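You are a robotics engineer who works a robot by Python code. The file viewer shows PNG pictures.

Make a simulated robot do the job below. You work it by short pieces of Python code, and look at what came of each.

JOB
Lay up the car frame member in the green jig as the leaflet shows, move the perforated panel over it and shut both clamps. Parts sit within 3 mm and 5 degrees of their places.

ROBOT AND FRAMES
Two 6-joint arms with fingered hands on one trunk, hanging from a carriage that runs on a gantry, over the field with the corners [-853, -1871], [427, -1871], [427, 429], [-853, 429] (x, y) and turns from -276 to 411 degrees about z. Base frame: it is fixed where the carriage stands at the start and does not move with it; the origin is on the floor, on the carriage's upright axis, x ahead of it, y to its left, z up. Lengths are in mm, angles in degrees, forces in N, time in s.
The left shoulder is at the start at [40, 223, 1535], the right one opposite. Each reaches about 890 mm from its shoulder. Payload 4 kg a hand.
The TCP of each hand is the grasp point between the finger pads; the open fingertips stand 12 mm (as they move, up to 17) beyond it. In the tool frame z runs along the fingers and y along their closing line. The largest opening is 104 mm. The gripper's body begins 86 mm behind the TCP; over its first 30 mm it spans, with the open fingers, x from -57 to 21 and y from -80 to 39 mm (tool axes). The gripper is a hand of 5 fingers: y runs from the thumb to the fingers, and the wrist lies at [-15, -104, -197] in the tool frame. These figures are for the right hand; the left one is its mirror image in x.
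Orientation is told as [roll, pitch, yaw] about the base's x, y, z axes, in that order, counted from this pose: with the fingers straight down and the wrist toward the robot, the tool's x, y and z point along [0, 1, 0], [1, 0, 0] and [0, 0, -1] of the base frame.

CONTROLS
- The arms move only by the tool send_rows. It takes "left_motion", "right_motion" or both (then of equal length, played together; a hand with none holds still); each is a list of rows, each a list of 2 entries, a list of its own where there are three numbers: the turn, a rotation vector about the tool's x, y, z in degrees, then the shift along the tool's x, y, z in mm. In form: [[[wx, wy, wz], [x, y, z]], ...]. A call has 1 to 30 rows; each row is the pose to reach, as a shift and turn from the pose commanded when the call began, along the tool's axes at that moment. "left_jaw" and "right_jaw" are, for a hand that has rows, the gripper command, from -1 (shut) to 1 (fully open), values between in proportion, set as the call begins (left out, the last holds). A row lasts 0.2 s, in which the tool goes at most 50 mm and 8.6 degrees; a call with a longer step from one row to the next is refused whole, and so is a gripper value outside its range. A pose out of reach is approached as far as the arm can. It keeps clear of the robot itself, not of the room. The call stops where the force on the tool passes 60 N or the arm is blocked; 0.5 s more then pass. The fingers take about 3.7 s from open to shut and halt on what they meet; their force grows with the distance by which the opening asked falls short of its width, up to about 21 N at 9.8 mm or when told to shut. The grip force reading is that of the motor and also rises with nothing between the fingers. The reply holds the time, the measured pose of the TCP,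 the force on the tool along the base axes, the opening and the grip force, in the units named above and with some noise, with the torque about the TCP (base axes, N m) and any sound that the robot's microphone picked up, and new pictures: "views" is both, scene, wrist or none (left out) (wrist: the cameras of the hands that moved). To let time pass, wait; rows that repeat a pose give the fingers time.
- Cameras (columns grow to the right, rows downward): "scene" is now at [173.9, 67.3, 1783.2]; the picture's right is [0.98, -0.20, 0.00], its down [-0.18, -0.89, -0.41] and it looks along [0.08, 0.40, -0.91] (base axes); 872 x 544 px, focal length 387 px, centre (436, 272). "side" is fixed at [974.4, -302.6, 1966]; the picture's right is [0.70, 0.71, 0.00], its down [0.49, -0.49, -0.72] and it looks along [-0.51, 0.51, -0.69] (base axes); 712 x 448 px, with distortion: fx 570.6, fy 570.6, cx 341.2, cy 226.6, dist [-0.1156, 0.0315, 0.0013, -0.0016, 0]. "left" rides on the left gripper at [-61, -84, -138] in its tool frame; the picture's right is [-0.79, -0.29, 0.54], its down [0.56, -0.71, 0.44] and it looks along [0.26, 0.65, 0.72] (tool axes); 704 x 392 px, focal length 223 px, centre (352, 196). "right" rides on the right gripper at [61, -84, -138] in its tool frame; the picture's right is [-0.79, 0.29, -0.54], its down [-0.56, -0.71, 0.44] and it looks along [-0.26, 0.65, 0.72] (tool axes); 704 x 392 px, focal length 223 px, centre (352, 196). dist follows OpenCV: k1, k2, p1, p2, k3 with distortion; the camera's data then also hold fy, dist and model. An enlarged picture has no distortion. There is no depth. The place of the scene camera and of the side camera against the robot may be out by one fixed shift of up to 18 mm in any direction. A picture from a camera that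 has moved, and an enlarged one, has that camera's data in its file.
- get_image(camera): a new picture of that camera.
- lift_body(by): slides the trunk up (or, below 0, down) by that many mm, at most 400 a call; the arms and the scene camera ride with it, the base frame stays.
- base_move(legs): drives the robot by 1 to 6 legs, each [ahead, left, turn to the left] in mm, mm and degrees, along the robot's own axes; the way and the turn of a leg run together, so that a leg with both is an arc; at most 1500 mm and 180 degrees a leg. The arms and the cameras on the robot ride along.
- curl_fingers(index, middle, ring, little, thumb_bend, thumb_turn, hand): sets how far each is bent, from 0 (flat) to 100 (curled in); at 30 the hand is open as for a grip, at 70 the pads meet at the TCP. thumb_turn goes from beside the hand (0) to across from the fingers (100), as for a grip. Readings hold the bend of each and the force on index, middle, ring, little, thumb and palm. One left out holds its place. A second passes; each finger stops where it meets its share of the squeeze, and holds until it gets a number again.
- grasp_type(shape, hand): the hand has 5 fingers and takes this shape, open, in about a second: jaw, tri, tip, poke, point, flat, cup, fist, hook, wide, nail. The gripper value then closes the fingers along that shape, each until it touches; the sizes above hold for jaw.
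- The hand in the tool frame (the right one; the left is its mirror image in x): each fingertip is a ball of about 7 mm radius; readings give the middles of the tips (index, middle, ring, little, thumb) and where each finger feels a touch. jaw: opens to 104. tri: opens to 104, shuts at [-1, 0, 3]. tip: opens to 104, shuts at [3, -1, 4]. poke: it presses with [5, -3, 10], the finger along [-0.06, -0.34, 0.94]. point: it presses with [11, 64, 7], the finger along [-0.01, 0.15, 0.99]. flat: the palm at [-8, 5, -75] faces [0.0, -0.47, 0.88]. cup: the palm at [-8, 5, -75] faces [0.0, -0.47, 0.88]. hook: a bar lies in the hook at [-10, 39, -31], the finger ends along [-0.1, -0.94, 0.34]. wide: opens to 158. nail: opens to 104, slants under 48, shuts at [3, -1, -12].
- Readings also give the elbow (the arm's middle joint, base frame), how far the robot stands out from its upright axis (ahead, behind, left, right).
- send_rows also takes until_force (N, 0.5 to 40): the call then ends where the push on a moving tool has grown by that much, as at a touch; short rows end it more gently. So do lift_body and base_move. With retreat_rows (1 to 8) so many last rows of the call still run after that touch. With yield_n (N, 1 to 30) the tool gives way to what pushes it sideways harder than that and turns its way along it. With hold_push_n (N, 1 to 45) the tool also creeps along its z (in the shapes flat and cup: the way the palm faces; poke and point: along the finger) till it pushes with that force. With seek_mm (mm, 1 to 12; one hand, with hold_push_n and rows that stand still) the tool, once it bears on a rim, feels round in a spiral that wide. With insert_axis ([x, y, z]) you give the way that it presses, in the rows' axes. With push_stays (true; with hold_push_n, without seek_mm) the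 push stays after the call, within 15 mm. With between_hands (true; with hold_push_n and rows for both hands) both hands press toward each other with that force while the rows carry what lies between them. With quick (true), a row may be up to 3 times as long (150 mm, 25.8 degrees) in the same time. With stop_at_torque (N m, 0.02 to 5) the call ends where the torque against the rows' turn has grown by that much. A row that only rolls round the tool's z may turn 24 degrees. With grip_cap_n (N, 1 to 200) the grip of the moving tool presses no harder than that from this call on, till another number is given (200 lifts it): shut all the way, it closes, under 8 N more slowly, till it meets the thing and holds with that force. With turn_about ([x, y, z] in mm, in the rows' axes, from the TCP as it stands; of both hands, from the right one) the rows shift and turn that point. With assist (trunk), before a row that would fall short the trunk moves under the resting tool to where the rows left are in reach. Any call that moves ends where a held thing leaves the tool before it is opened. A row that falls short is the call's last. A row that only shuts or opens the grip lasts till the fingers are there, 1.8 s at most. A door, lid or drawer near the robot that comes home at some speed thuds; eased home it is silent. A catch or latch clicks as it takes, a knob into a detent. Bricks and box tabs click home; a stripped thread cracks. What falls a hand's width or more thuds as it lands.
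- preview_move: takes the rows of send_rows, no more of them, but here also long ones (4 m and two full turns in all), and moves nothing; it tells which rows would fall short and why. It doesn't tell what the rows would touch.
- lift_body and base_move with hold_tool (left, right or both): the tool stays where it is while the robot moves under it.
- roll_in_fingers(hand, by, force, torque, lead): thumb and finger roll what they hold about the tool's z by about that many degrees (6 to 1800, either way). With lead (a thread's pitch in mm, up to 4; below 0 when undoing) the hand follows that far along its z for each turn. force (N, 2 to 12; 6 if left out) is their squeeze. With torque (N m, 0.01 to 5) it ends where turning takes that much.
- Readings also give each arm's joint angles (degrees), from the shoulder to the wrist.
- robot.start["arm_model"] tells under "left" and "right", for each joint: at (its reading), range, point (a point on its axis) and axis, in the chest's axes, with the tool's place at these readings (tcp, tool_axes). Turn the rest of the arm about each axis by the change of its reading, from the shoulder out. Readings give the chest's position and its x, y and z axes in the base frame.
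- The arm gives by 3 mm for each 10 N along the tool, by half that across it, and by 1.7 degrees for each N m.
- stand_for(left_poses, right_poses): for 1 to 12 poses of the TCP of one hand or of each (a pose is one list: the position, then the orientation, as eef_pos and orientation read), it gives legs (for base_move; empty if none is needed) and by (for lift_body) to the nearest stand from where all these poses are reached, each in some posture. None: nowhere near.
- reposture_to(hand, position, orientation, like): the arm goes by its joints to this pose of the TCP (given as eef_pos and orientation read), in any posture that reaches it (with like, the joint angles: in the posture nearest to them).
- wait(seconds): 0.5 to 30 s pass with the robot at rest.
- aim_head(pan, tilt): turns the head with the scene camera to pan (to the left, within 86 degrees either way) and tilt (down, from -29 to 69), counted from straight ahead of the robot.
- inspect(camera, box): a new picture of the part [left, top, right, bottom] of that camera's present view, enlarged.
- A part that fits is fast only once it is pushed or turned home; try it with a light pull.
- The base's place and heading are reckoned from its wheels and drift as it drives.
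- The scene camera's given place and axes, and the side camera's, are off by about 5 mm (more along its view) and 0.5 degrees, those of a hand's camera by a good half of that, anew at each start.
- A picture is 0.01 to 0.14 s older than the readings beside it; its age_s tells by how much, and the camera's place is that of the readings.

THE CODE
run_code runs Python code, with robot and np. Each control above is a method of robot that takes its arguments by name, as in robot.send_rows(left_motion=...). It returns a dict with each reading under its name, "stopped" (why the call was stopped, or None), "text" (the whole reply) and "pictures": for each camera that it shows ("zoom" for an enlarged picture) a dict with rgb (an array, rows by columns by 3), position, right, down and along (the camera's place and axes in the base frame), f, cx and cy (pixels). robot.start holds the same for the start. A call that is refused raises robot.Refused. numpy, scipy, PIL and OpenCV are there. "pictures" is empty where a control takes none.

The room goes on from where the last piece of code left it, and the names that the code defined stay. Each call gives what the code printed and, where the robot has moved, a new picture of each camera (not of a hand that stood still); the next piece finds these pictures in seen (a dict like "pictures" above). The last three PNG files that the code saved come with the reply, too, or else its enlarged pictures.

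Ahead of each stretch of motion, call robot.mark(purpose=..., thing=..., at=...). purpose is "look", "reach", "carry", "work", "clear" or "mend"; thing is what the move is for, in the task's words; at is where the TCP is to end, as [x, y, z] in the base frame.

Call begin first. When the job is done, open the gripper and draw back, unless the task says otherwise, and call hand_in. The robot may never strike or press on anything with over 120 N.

Request:
begin()

```text
The code runs in /workdir/runs/start0.
time_s: 0.0
left_eef_pos: [230.2, 798.3, 1081.7]
left_orientation: [-0.1, 0.1, -0.1]
left_ft_force: [0.2, 0.4, 0.2]
left_moment: [-0.03, 0.0, -0.03]
left_grip_width: 103.6
left_grasp_force: 0.1
left_shape: jaw
left_bend: [30.0, 30.0, 30.0, 30.0, 30.0, 98.0]
left_finger forces: [0.1, 0.1, 0.0, 0.0, 0.1, 0.0]
left_fingertips: [[-11.1, 58.0, 3.2], [9.5, 58.2, 4.0], [31.6, 59.1, 0.0], [55.2, 55.0, -18.2], [-0.2, -58.4, 1.7]]
left_joint angles: [-25.4, 76.4, 0.0, 42.4, 142.2, -47.3, -77.6]
left_elbow: [30.8, 557.0, 1448.0]
right_eef_pos: [616.2, 92.9, 980.3]
right_orientation: [0.0, 0.0, 0.1]
right_ft_force: [0.0, 0.4, 0.2]
right_moment: [-0.01, 0.0, 0.02]
right_grip_width: 103.8
right_grasp_force: 0.0
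right_shape: jaw
right_bend: [30.0, 30.0, 30.0, 30.0, 30.0, 98.0]
right_finger forces: [0.0, 0.1, 0.1, 0.1, 0.1, 0.0]
right_fingertips: [[11.0, 57.8, 2.7], [-10.7, 58.5, 4.7], [-30.9, 59.4, 0.5], [-54.7, 55.0, -17.5], [-1.0, -59.6, 2.0]]
right_joint angles: [51.2, -23.0, 0.0, 10.9, 137.3, 33.9, -136.6]
right_elbow: [307.2, -86.9, 1361.9]
trunk travel left (down, up): [-708.0, 92.0]
robot x, y, heading: [1.8, 0.9, 0.0]
stands out: [692.0, 94.0, 860.0, 296.0]
chest position: [1.0, 0.0, 1534.5]
chest axes: [[1.0, 0.0, 0.0], [0.0, 1.0, 0.0], [0.0, 0.0, 1.0]]
head pan, tilt: [78.3, 65.7]
at 0 s; pictures: scene, right, left, side
```

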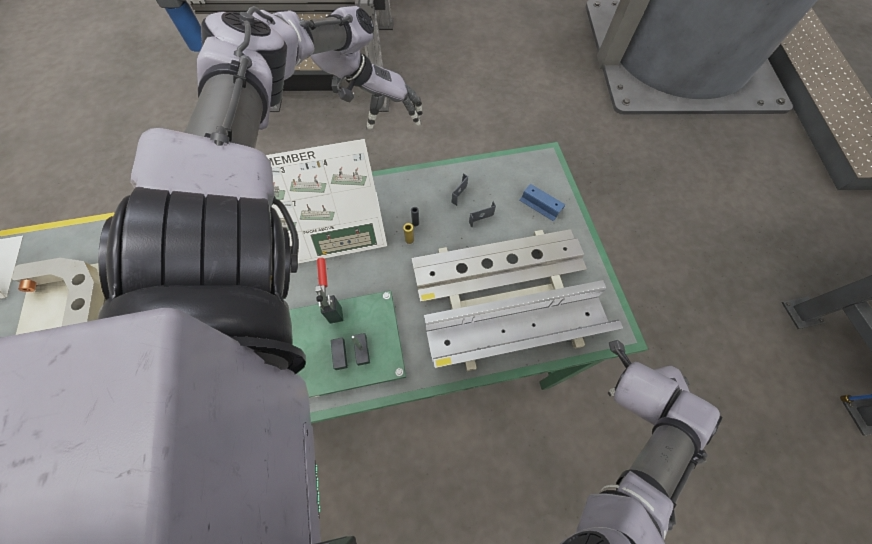

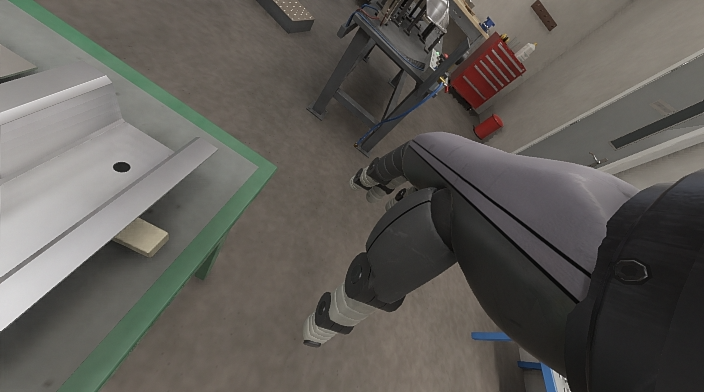

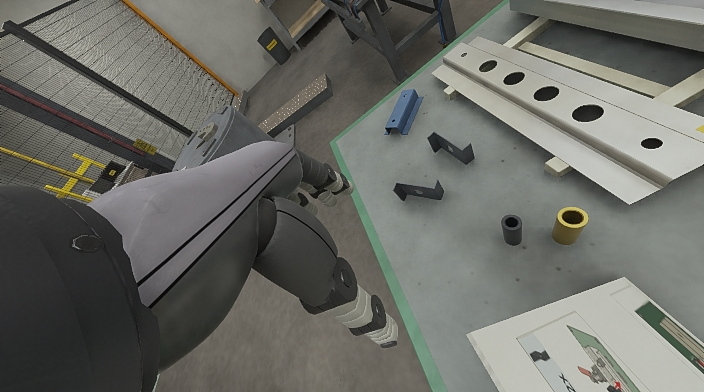

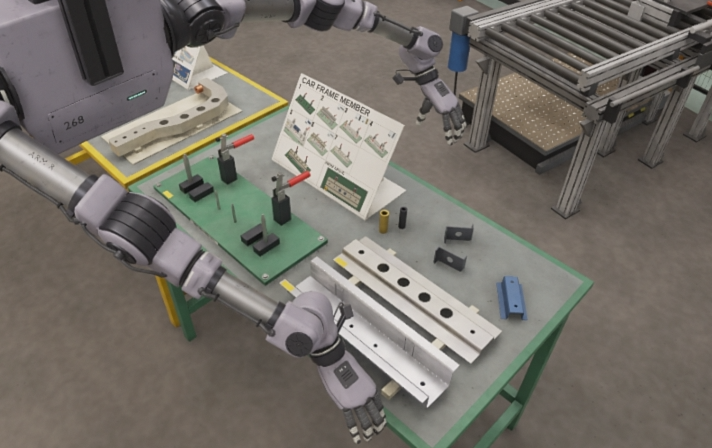

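```python
from PIL import Image
import json
def save(p,name):
    Image.fromarray(np.asarray(p['rgb']).astype('uint8')).save(name)
def insp(cam,box,name):
    r=robot.inspect(camera=cam,box=box)
    p=list(r['pictures'].values())[0]
    save(p,name); return p
z1=insp('side',[265,65,415,225],'a.png')
z2=insp('scene',[260,130,400,270],'b.png')
z3=insp('side',[140,120,340,290],'c.png')
print(robot.start.keys())
print({k:v for k,v in z1.items() if k!='rgb'}, z1['rgb'].shape)
print(robot.start['arm_model'])
```

```text
dict_keys(['stopped', 'text', 'time_s', 'left_eef_pos', 'left_orientation', 'left_ft_force', 'left_moment', 'left_grip_width', 'left_grasp_force', 'left_shape', 'left_bend', 'left_finger forces', 'left_fingertips', 'left_joint angles', 'left_elbow', 'right_eef_pos', 'right_orientation', 'right_ft_force', 'right_moment', 'right_grip_width', 'right_grasp_force', 'right_shape', 'right_bend', 'right_finger forces', 'right_fingertips', 'right_joint angles', 'right_elbow', 'trunk travel left (down, up)', 'robot x, y, heading', 'stands out', 'chest position', 'chest axes', 'head pan, tilt', 'pictures', 'arm_model'])
{'position': array([ 974.4, -302.6, 1966. ]), 'right': array([0.7034, 0.7108, 0.    ]), 'down': array([ 0.4931, -0.4881, -0.7202]), 'along': array([-0.5119,  0.5066, -0.6938]), 'f': 1580.8, 'cx': 358.9, 'cy': 453.4, 'age_s': 0.08} (449, 712, 3)
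{'left': {'at': [-25.42, 76.38, 0.0, 42.4, 142.23, -47.33, -77.55], 'range': [[-66.0, 170.0], [-23.0, 147.0], [0.0, 0.0], [2.0, 144.0], [-164.0, 164.0], [-115.0, 115.0], [-172.0, 172.0]], 'point': [[40.0, 152.3, 0.0], [40.0, 223.0, 0.0], [29.6, 323.3, -21.9], [32.6, 557.4, -86.2], [63.1, 648.2, -125.0], [126.5, 812.4, -255.6], [159.6, 812.4, -299.5]], 'axis': [[0.0, -1.0, 0.0], [0.9032, 0.0, -0.4292], [0.0, 0.0, 0.0], [-0.4171, -0.2355, -0.8778], [-0.5344, -0.7177, 0.4464], [0.78, -0.2153, 0.5876], [-0.6016, 0.0005, 0.7988]], 'slides': [False, False, False, False, False, False, False], 'tcp': [230.9, 797.3, -452.8], 'tool_axes': [[0.0001, 1.0, -0.0005], [1.0, -0.0001, -0.0003], [-0.0003, -0.0005, -1.0]]}, 'right': {'at': [51.24, -23.01, 0.0, 10.89, 137.28, 33.94, -136.58], 'range': [[-66.0, 170.0], [-23.0, 147.0], [0.0, 0.0], [2.0, 144.0], [-164.0, 164.0], [-115.0, 115.0], [-172.0, 172.0]], 'point': [[40.0, -152.4, 0.0], [40.0, -223.0, 0.0], [114.1, -182.6, -59.5], [305.9, -88.5, -174.7], [372.8, -48.3, -242.5], [511.3, 77.8, -356.3], [544.4, 77.8, -400.2]], 'axis': [[0.0, -1.0, 0.0], [-0.626, 0.0, -0.7798], [0.0, 0.0, 0.0], [0.3048, -0.9204, -0.2447], [0.8231, 0.3838, -0.4186], [-0.549, 0.7263, -0.4136], [0.6018, 0.0001, -0.7987]], 'slides': [False, False, False, False, False, False, False], 'tcp': [615.8, 92.8, -553.6], 'tool_axes': [[-0.0001, 1.0, 0.0001], [1.0, 0.0001, 0.0], [0.0, 0.0001, -1.0]]}}
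at 0 s; pictures: a.png, b.png, c.png
```

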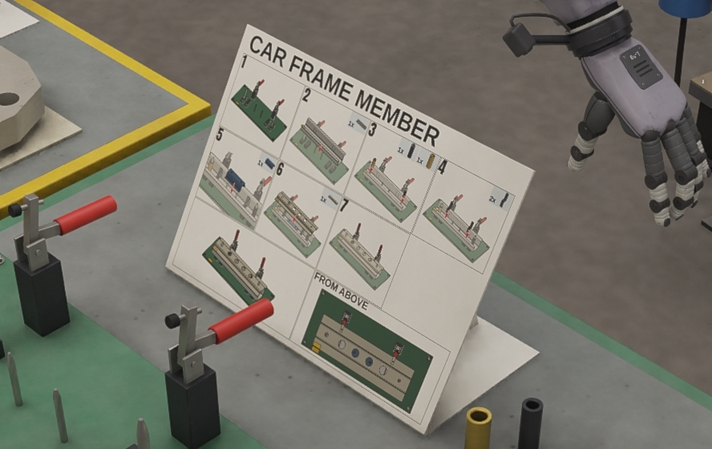

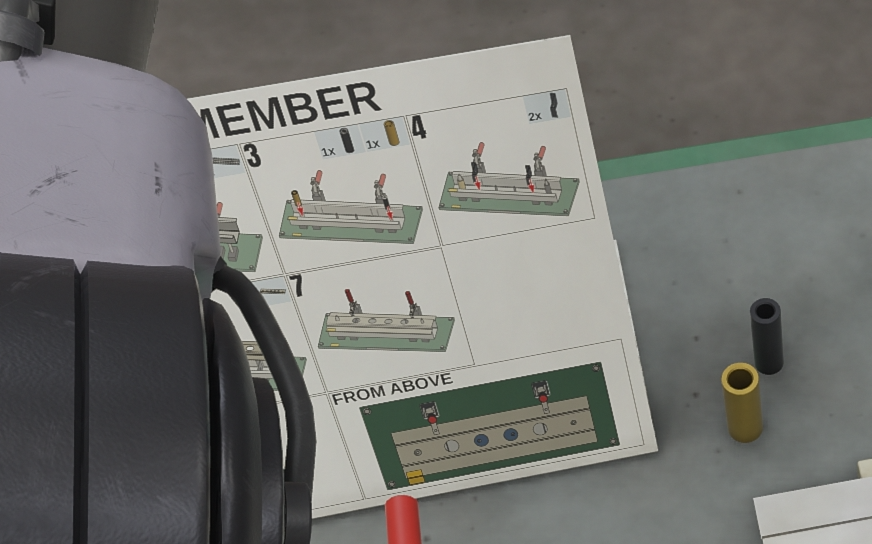

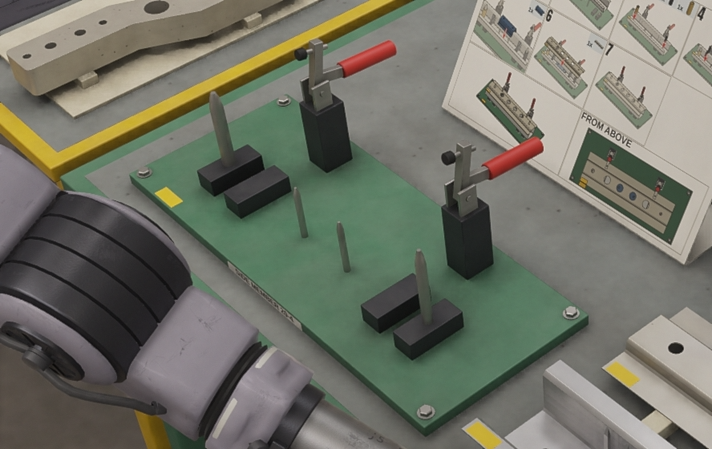

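```python
z1=insp('side',[282,78,372,135],'a.png')
z2=insp('side',[272,108,372,171],'b.png')
z3=insp('scene',[285,148,375,204],'c.png')
print(z1['f'],z2['f'],z3['f'])
```

```text
4403.3 4016.1 3753.5
at 0 s; pictures: a.png, b.png, c.png
```

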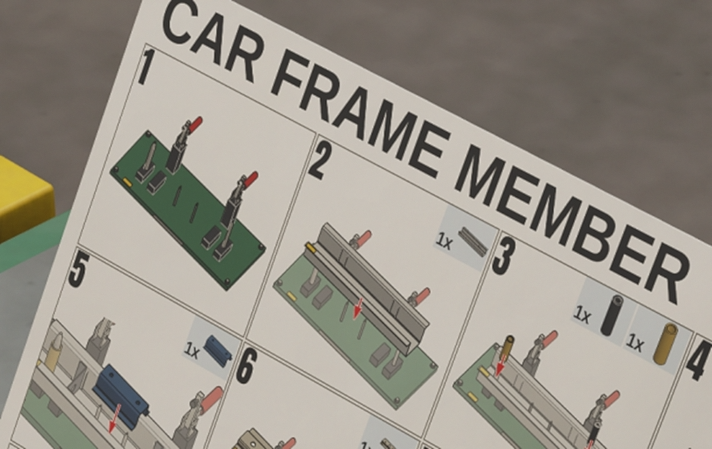

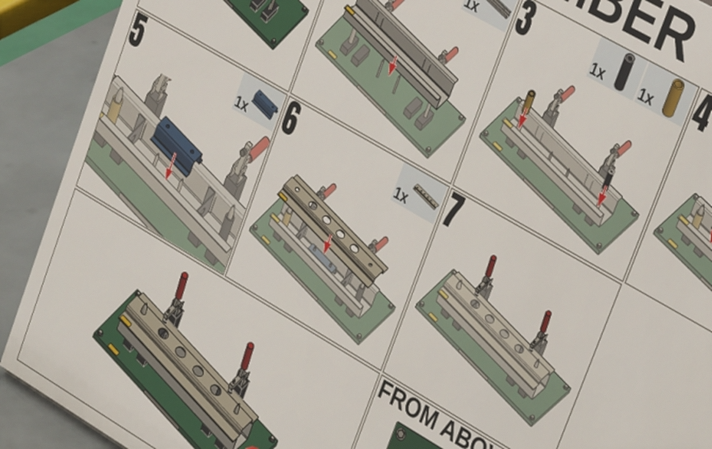

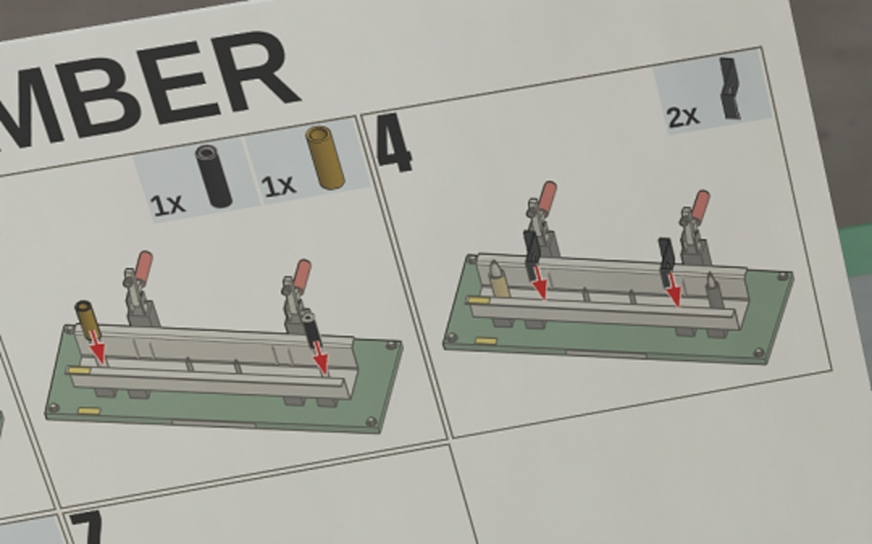

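```python
z1=insp('scene',[400,220,630,380],'a.png')
z2=insp('scene',[395,160,575,255],'b.png')
z3=insp('side',[270,195,540,410],'c.png')
print(z1['f'],z2['f'],z3['f'])
```

```text
1317.2 1876.8 1162.8
at 0 s; pictures: a.png, b.png, c.png
```

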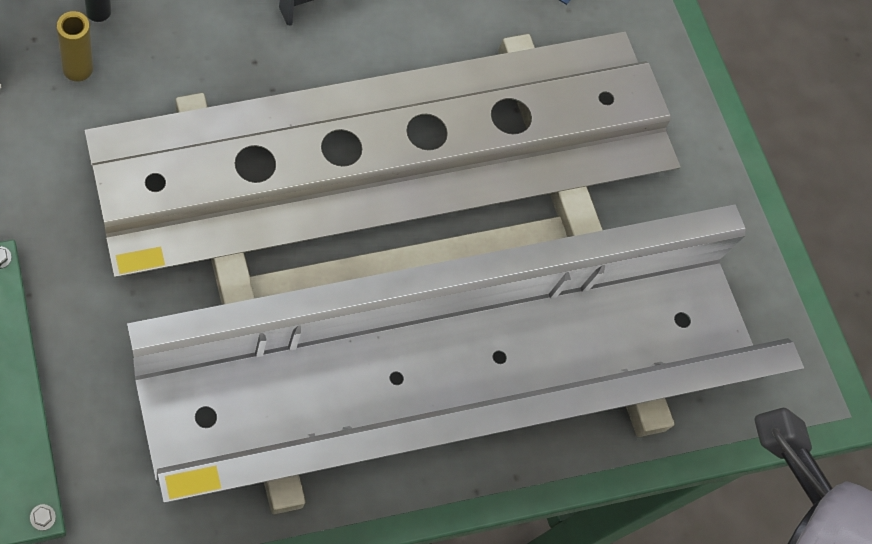

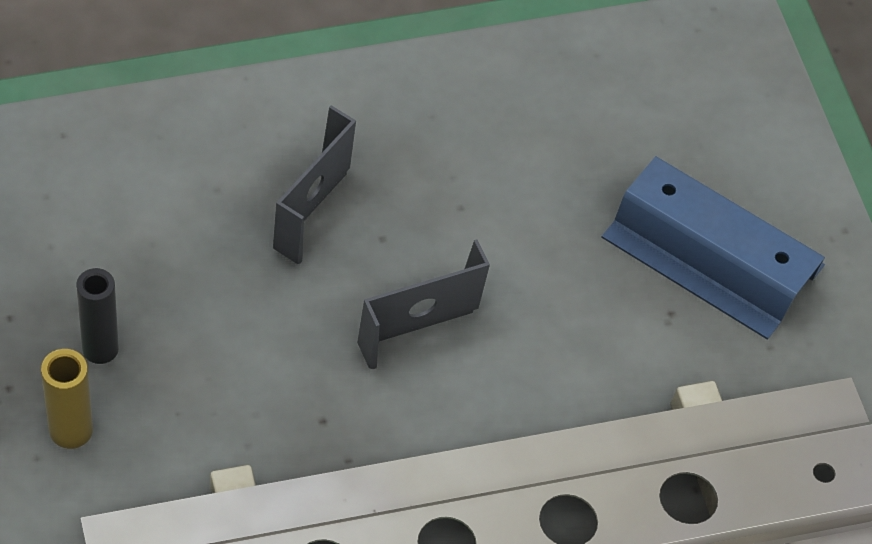

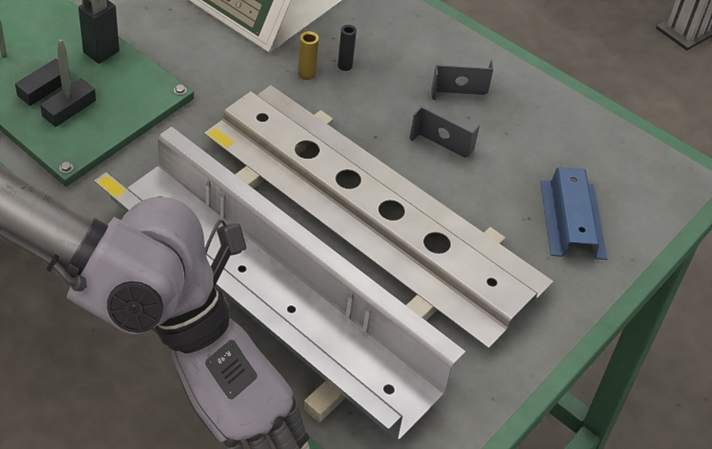

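```python
import cv2
from scipy.spatial.transform import Rotation as Rot
from scipy.optimize import least_squares
np.set_printoptions(precision=2,suppress=True)
def ray(p,u,v):
    if 'dist' in p and p.get('dist') is not None:
        K=np.array([[p['f'],0,p['cx']],[0,p.get('fy',p['f']),p['cy']],[0,0,1]])
        x,y=cv2.undistortPoints(np.array([[[u,v]]],float),K,np.array(p['dist'],float))[0,0]
    else:
        x=(u-p['cx'])/p['f']; y=(v-p['cy'])/p['f']
    d=np.array(p['right'])*x+np.array(p['down'])*y+np.array(p['along'])
    return np.array(p['position'],float), d/np.linalg.norm(d)
def onz(p,u,v,z):
    o,d=ray(p,u,v); return o+d*(z-o[2])/d[2]
def proj(p,X):
    X=np.asarray(X,float)-np.array(p['position'])
    a=X@np.array(p['along'])
    return np.stack([p['cx']+p['f']*(X@np.array(p['right']))/a, p['cy']+p['f']*(X@np.array(p['down']))/a],-1)
def tri(*obs):
    A=np.zeros((3,3));b=np.zeros(3);rs=[]
    for p,u,v in obs:
        o,d=ray(p,u,v);M=np.eye(3)-np.outer(d,d);A+=M;b+=M@o;rs.append((o,M))
    X=np.linalg.solve(A,b)
    return X,[round(float(np.linalg.norm(M@(X-o))),1) for o,M in rs]
S0=robot.start['pictures']
print({k:{a:b for a,b in v.items() if a!='rgb'} for k,v in S0.items()})
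sc1,sc2,sd1=z1,z2,z3
pts={'panel h1':((sc1,155,182),(sd1,262,117)),
'panel h2':((sc1,606,98),(sd1,492,282)),
'ch h2':((sc1,396,378),(sd1,242,269)),
'ch h3':((sc1,499.5,357),(sd1,291,309)),
'ch h4':((sc1,682.5,320),(sd1,389,389)),
'ch c far left':((sc1,128,323),(sd1,171,127)),
'ch c far right':((sc1,736,205),(sd1,466,352)),
'ch c near left':((sc1,163,501),(sd1,94,181)),
'gold':((sc2,64,368),(sd1,309,37)),
'black':((sc2,96,284),(sd1,348,30)),
'blue1':((sc2,668.5,189),(sd1,574,179)),
'blue2':((sc2,782,257),(sd1,582,229.5)),
}
for k,o in pts.items(): print(k,tri(*o))
l1=insp('left',[380,70,620,260],'a.png')
l2=insp('left',[420,0,704,210],'b.png')
r1=insp('right',[0,50,290,330],'c.png')
```

```text
{'scene': {'position': array([ 173.9,   67.3, 1783.2]), 'right': array([ 0.98, -0.2 ,  0.  ]), 'down': array([-0.18, -0.89, -0.41]), 'along': array([ 0.08,  0.4 , -0.91]), 'f': 387.4, 'cx': 436.0, 'cy': 272.0, 'age_s': 0.04}, 'right': {'position': array([ 533. ,  153.4, 1118.6]), 'right': array([ 0.29, -0.79,  0.54]), 'down': array([-0.7 , -0.56, -0.44]), 'along': array([ 0.65, -0.26, -0.72]), 'f': 223.0, 'cx': 352.0, 'cy': 196.0, 'age_s': 0.046}, 'left': {'position': array([ 146.9,  735.5, 1219.2]), 'right': array([-0.29, -0.79, -0.54]), 'down': array([-0.71,  0.56, -0.44]), 'along': array([ 0.65,  0.26, -0.72]), 'f': 223.0, 'cx': 352.0, 'cy': 196.0, 'age_s': 0.035}, 'side': {'position': array([ 974.4, -302.6, 1966. ]), 'right': array([0.7 , 0.71, 0.  ]), 'down': array([ 0.49, -0.49, -0.72]), 'along': array([-0.51,  0.51, -0.69]), 'f': 570.6, 'cx': 341.2, 'cy': 226.6, 'fy': 570.6, 'dist': array([-0.12,  0.03,  0.  , -0.  ,  0.  ]), 'model': 'radial', 'age_s': 0.08}}
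panel h1 (array([251.07, 486.39, 838.25]), [3.3, 3.3])
panel h2 (array([624.52, 486.33, 836.87]), [3.5, 3.5])
ch h2 (array([397.51, 299.32, 822.2 ]), [3.5, 3.5])
ch h3 (array([478.05, 298.84, 823.35]), [3.5, 3.5])
ch h4 (array([624.25, 299.04, 822.48]), [3.8, 3.8])
ch c far left (array([206.77, 363.59, 878.09]), [2.9, 2.9])
ch c far right (array([670.79, 363.49, 876.63]), [3.9, 3.9])
ch c near left (array([206.22, 235.05, 878.15]), [3.3, 3.3])
gold (array([211.27, 621.52, 869.74]), [3.2, 3.2])
black (array([238.95, 673.37, 868.12]), [2.6, 2.6])
blue1 (array([601.47, 697.88, 827.85]), [3.6, 3.6])
blue2 (array([653.6 , 635.46, 827.95]), [3.3, 3.3])
at 0 s; pictures: a.png, b.png, c.png
```

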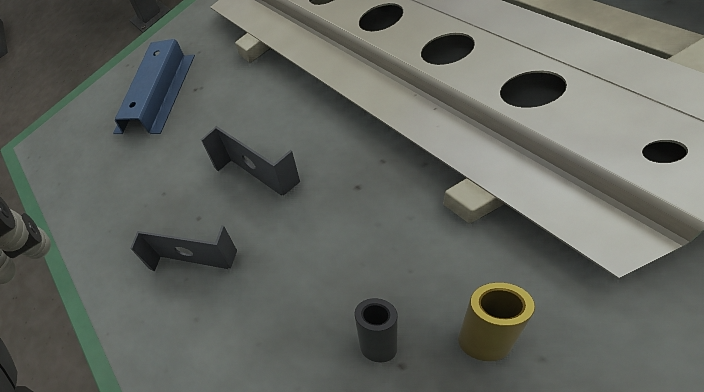

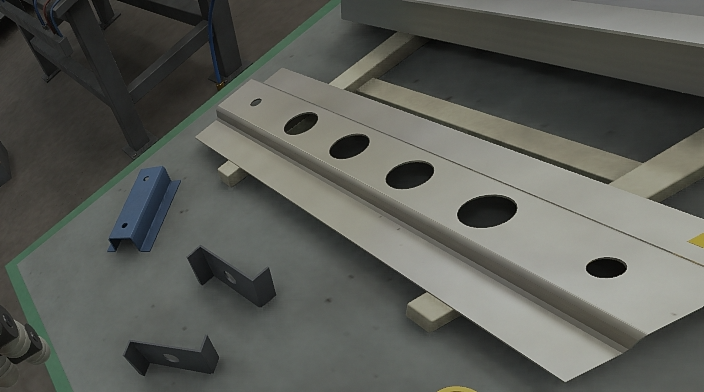

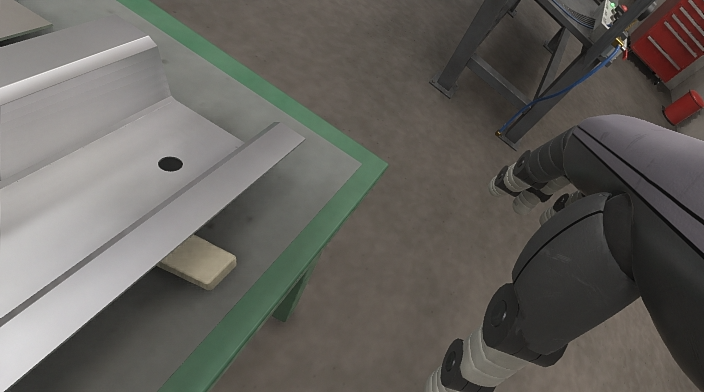

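```python
j1=insp('side',[225,160,335,229],'a.png')
j2=insp('scene',[290,250,420,331],'b.png')
j3=insp('scene',[290,310,420,391],'c.png')
```

```text
at 0 s; pictures: a.png, b.png, c.png
```

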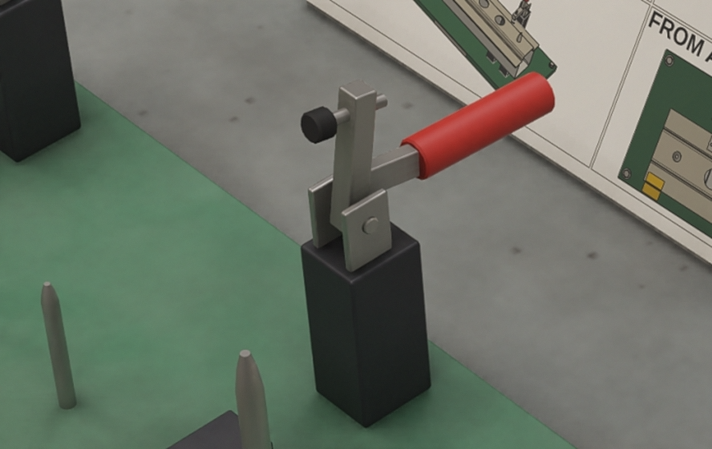

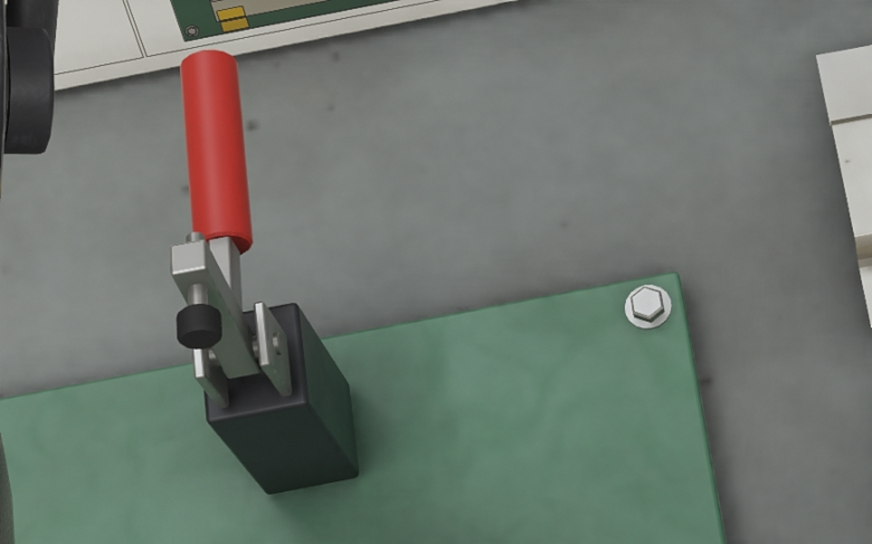

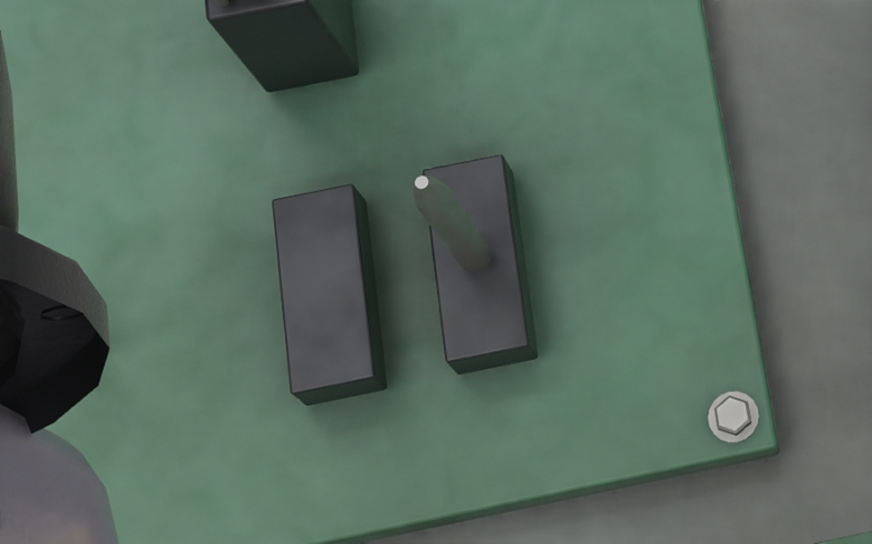

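```python
j4=insp('side',[150,128,260,200],'a.png')
j5=insp('side',[205,185,335,285],'b.png')
j6=insp('side',[150,165,260,235],'c.png')
```

```text
at 0 s; pictures: a.png, b.png, c.png
```

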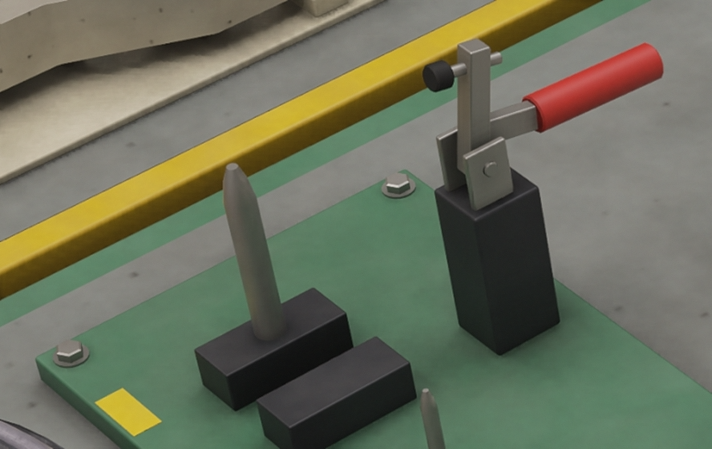

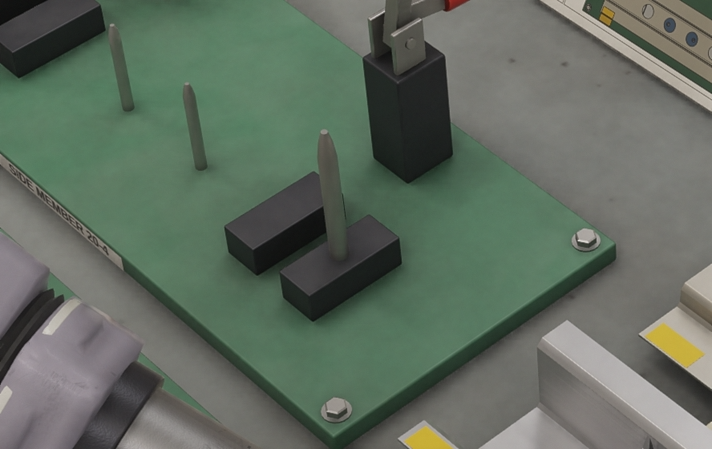

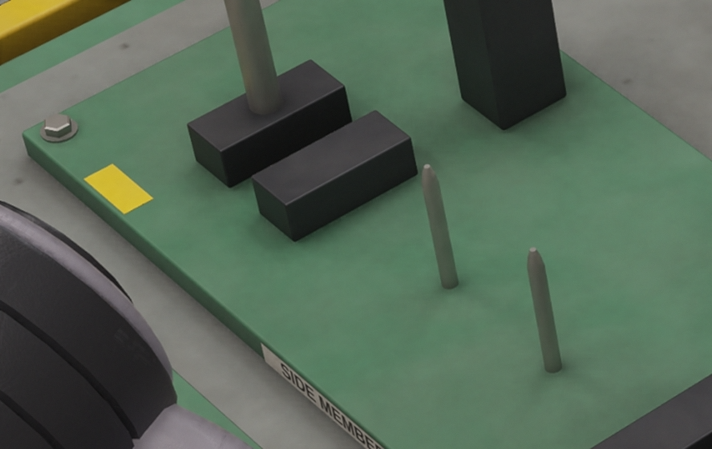

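```python
pts2={'pinR tip':((j3,421,182),(j1,245.5,353)),
'boltFR':((j3,732.5,413),(j5,335.5,406.5)),
'boltBR':((j2,647,302),(j5,585.5,236.5)),
'blk FR':((j3,527,346),(j5,309,295)),
'blk FL':((j3,446,361),(j5,279,270)),
'blk BR':((j3,503,155),(j5,401,238)),
'blk FR bottom':((j3,537,358),(j5,313,321)),
'post top FR':((j2,305,402),(j1,352,284)),
'post top FL':((j2,208,421),(j1,301,244)),
'post top BR':((j2,298,303),(j1,420,243)),
'post bot FR':((j2,358,477),(j1,367,428)),
'arm top':((j2,189,257),(j1,357,89)),
'pivot R':((j2,278,342),(j1,371,226)),
'handle end':((j2,208,66),(j1,540,93)),
'handle start':((j2,223,242),(j1,415,160)),
'pad':((j2,199,330),(j1,315,126)),
}
for k,o in pts2.items(): print(k,tri(*o))
k1=insp('scene',[440,168,520,232],'a.png')
k2=insp('side',[425,218,485,276],'b.png')
k3=insp('left',[385,120,485,210],'c.png')
```

```text
pinR tip (array([ 39.98, 325.08, 943.84]), [3.9, 3.9])
boltFR (array([121.41, 252.99, 822.65]), [3.5, 3.5])
boltBR (array([120.64, 457.86, 820.03]), [3.3, 3.3])
blk FR (array([ 54.17, 288.47, 841.78]), [4.3, 4.3])
blk FL (array([ 24.97, 288.71, 842.27]), [4.0, 4.0])
blk BR (array([ 54.38, 361.25, 839.35]), [4.4, 4.4])
blk FR bottom (array([ 54.19, 288.68, 818.51]), [4.2, 4.2])
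post top FR (array([  0.21, 412.05, 902.1 ]), [3.6, 3.6])
post top FL (array([-33.53, 411.2 , 904.69]), [3.9, 3.9])
post top BR (array([  1.58, 450.02, 903.13]), [3.7, 3.7])
post bot FR (array([  0.35, 411.49, 815.4 ]), [4.2, 4.2])
arm top (array([-15.69, 437.05, 987.13]), [3.3, 3.3])
pivot R (array([ -2.58, 427.49, 924.26]), [3.5, 3.5])
handle end (array([-17.71, 540.5 , 925.18]), [3.6, 3.6])
handle start (array([-17.11, 466.31, 930.23]), [3.1, 3.1])
pad (array([-16.12, 413.5 , 980.27]), [3.3, 3.3])
at 0 s; pictures: a.png, b.png, c.png
```

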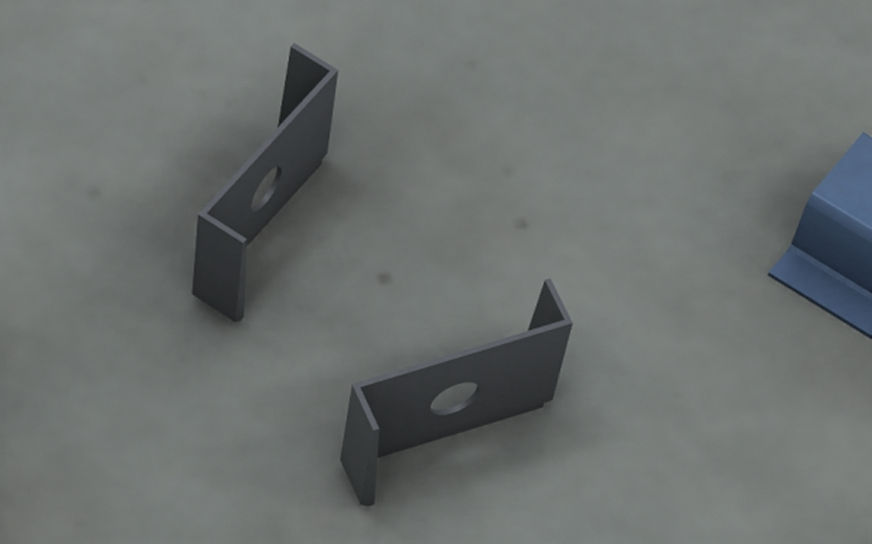

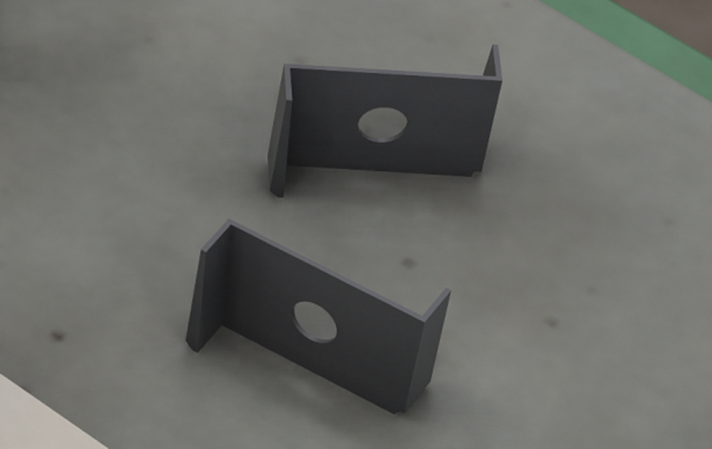

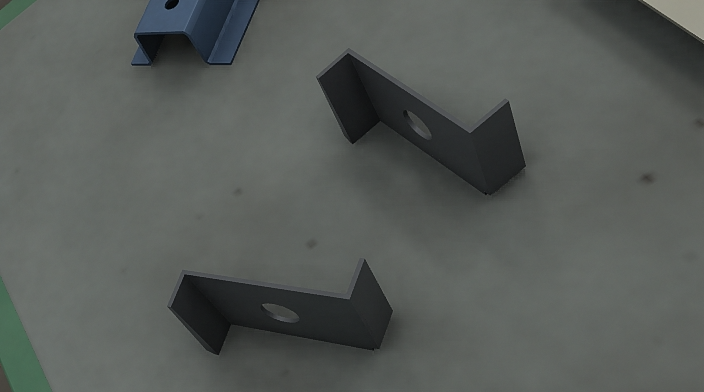

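```python
c1=insp('scene',[418,295,518,370],'a.png')
c2=insp('scene',[530,275,630,345],'b.png')
c3=insp('side',[370,310,470,410],'c.png')
```

```text
at 0 s; pictures: a.png, b.png, c.png
```

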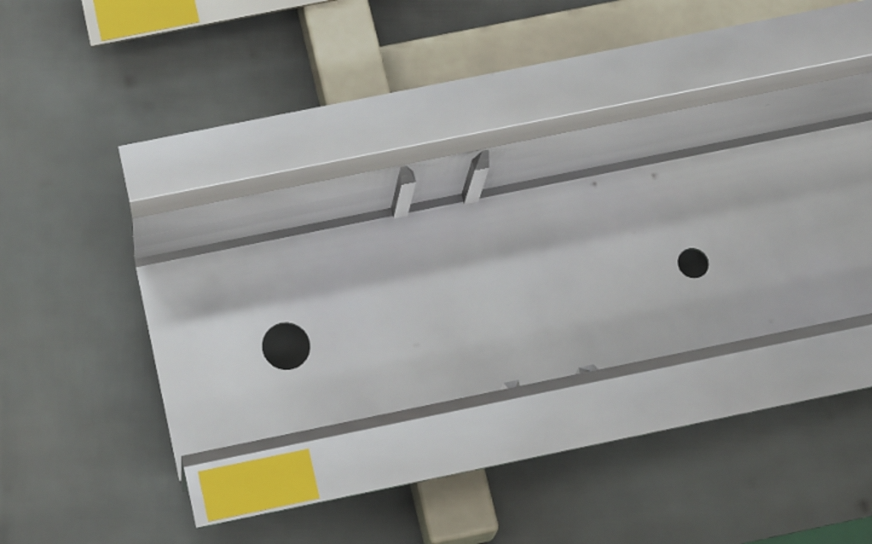

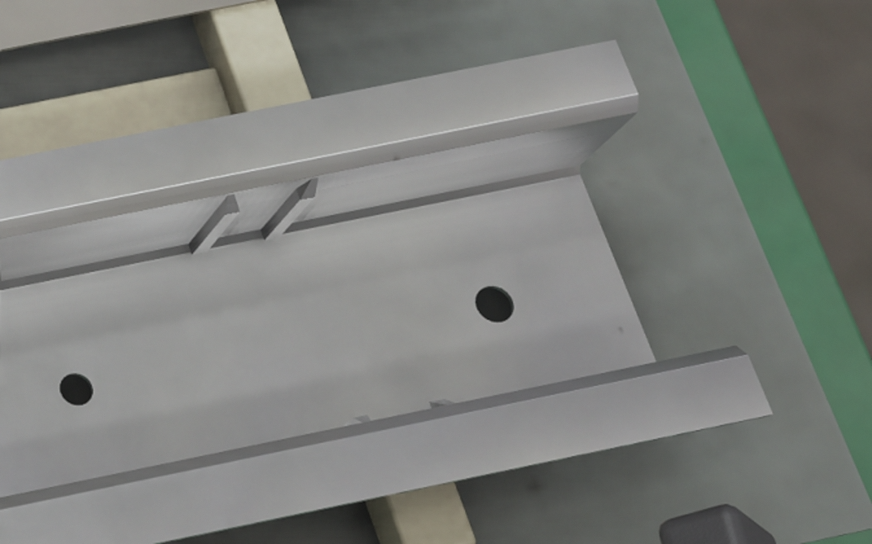

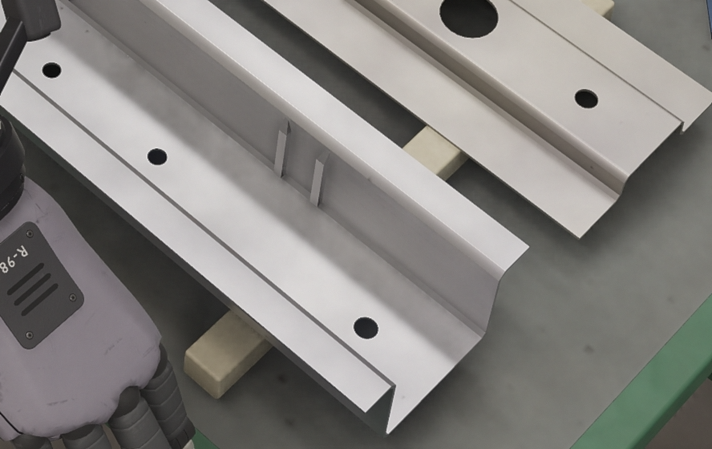

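```python
s1=insp('scene',[385,200,445,250],'a.png')
s2=insp('side',[370,200,420,238],'b.png')
s3=insp('left',[490,195,600,255],'c.png')
```

```text
at 0 s; pictures: a.png, b.png, c.png
```

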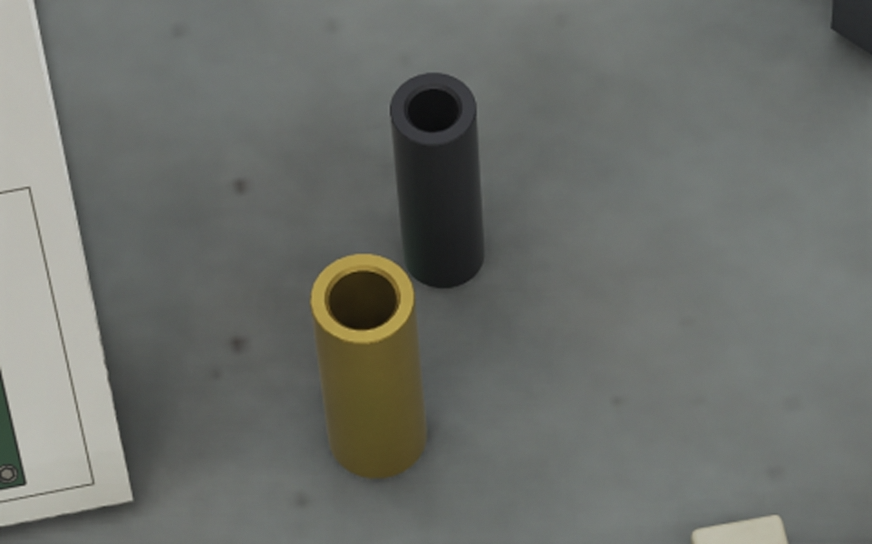

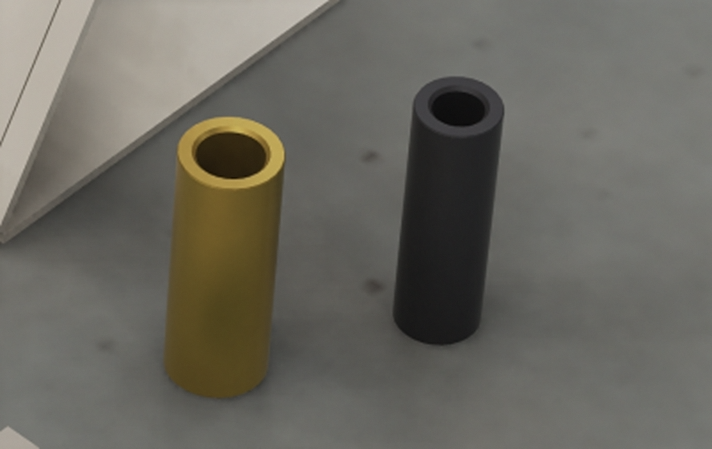

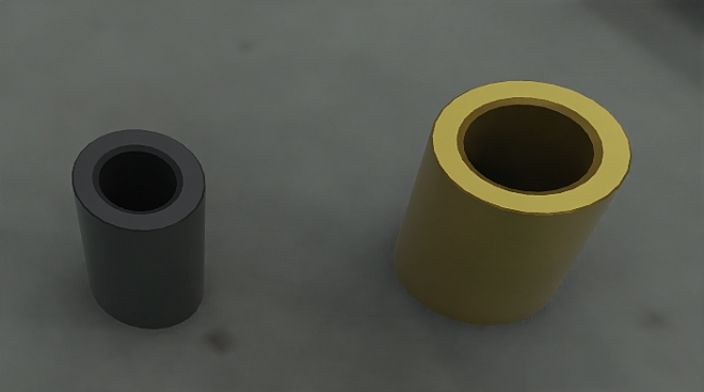

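```python
b1=insp('scene',[512,178,574,226],'a.png')
b2=insp('side',[485,270,540,325],'b.png')
b3=insp('left',[365,82,445,140],'c.png')
```

```text
at 0 s; pictures: a.png, b.png, c.png
```

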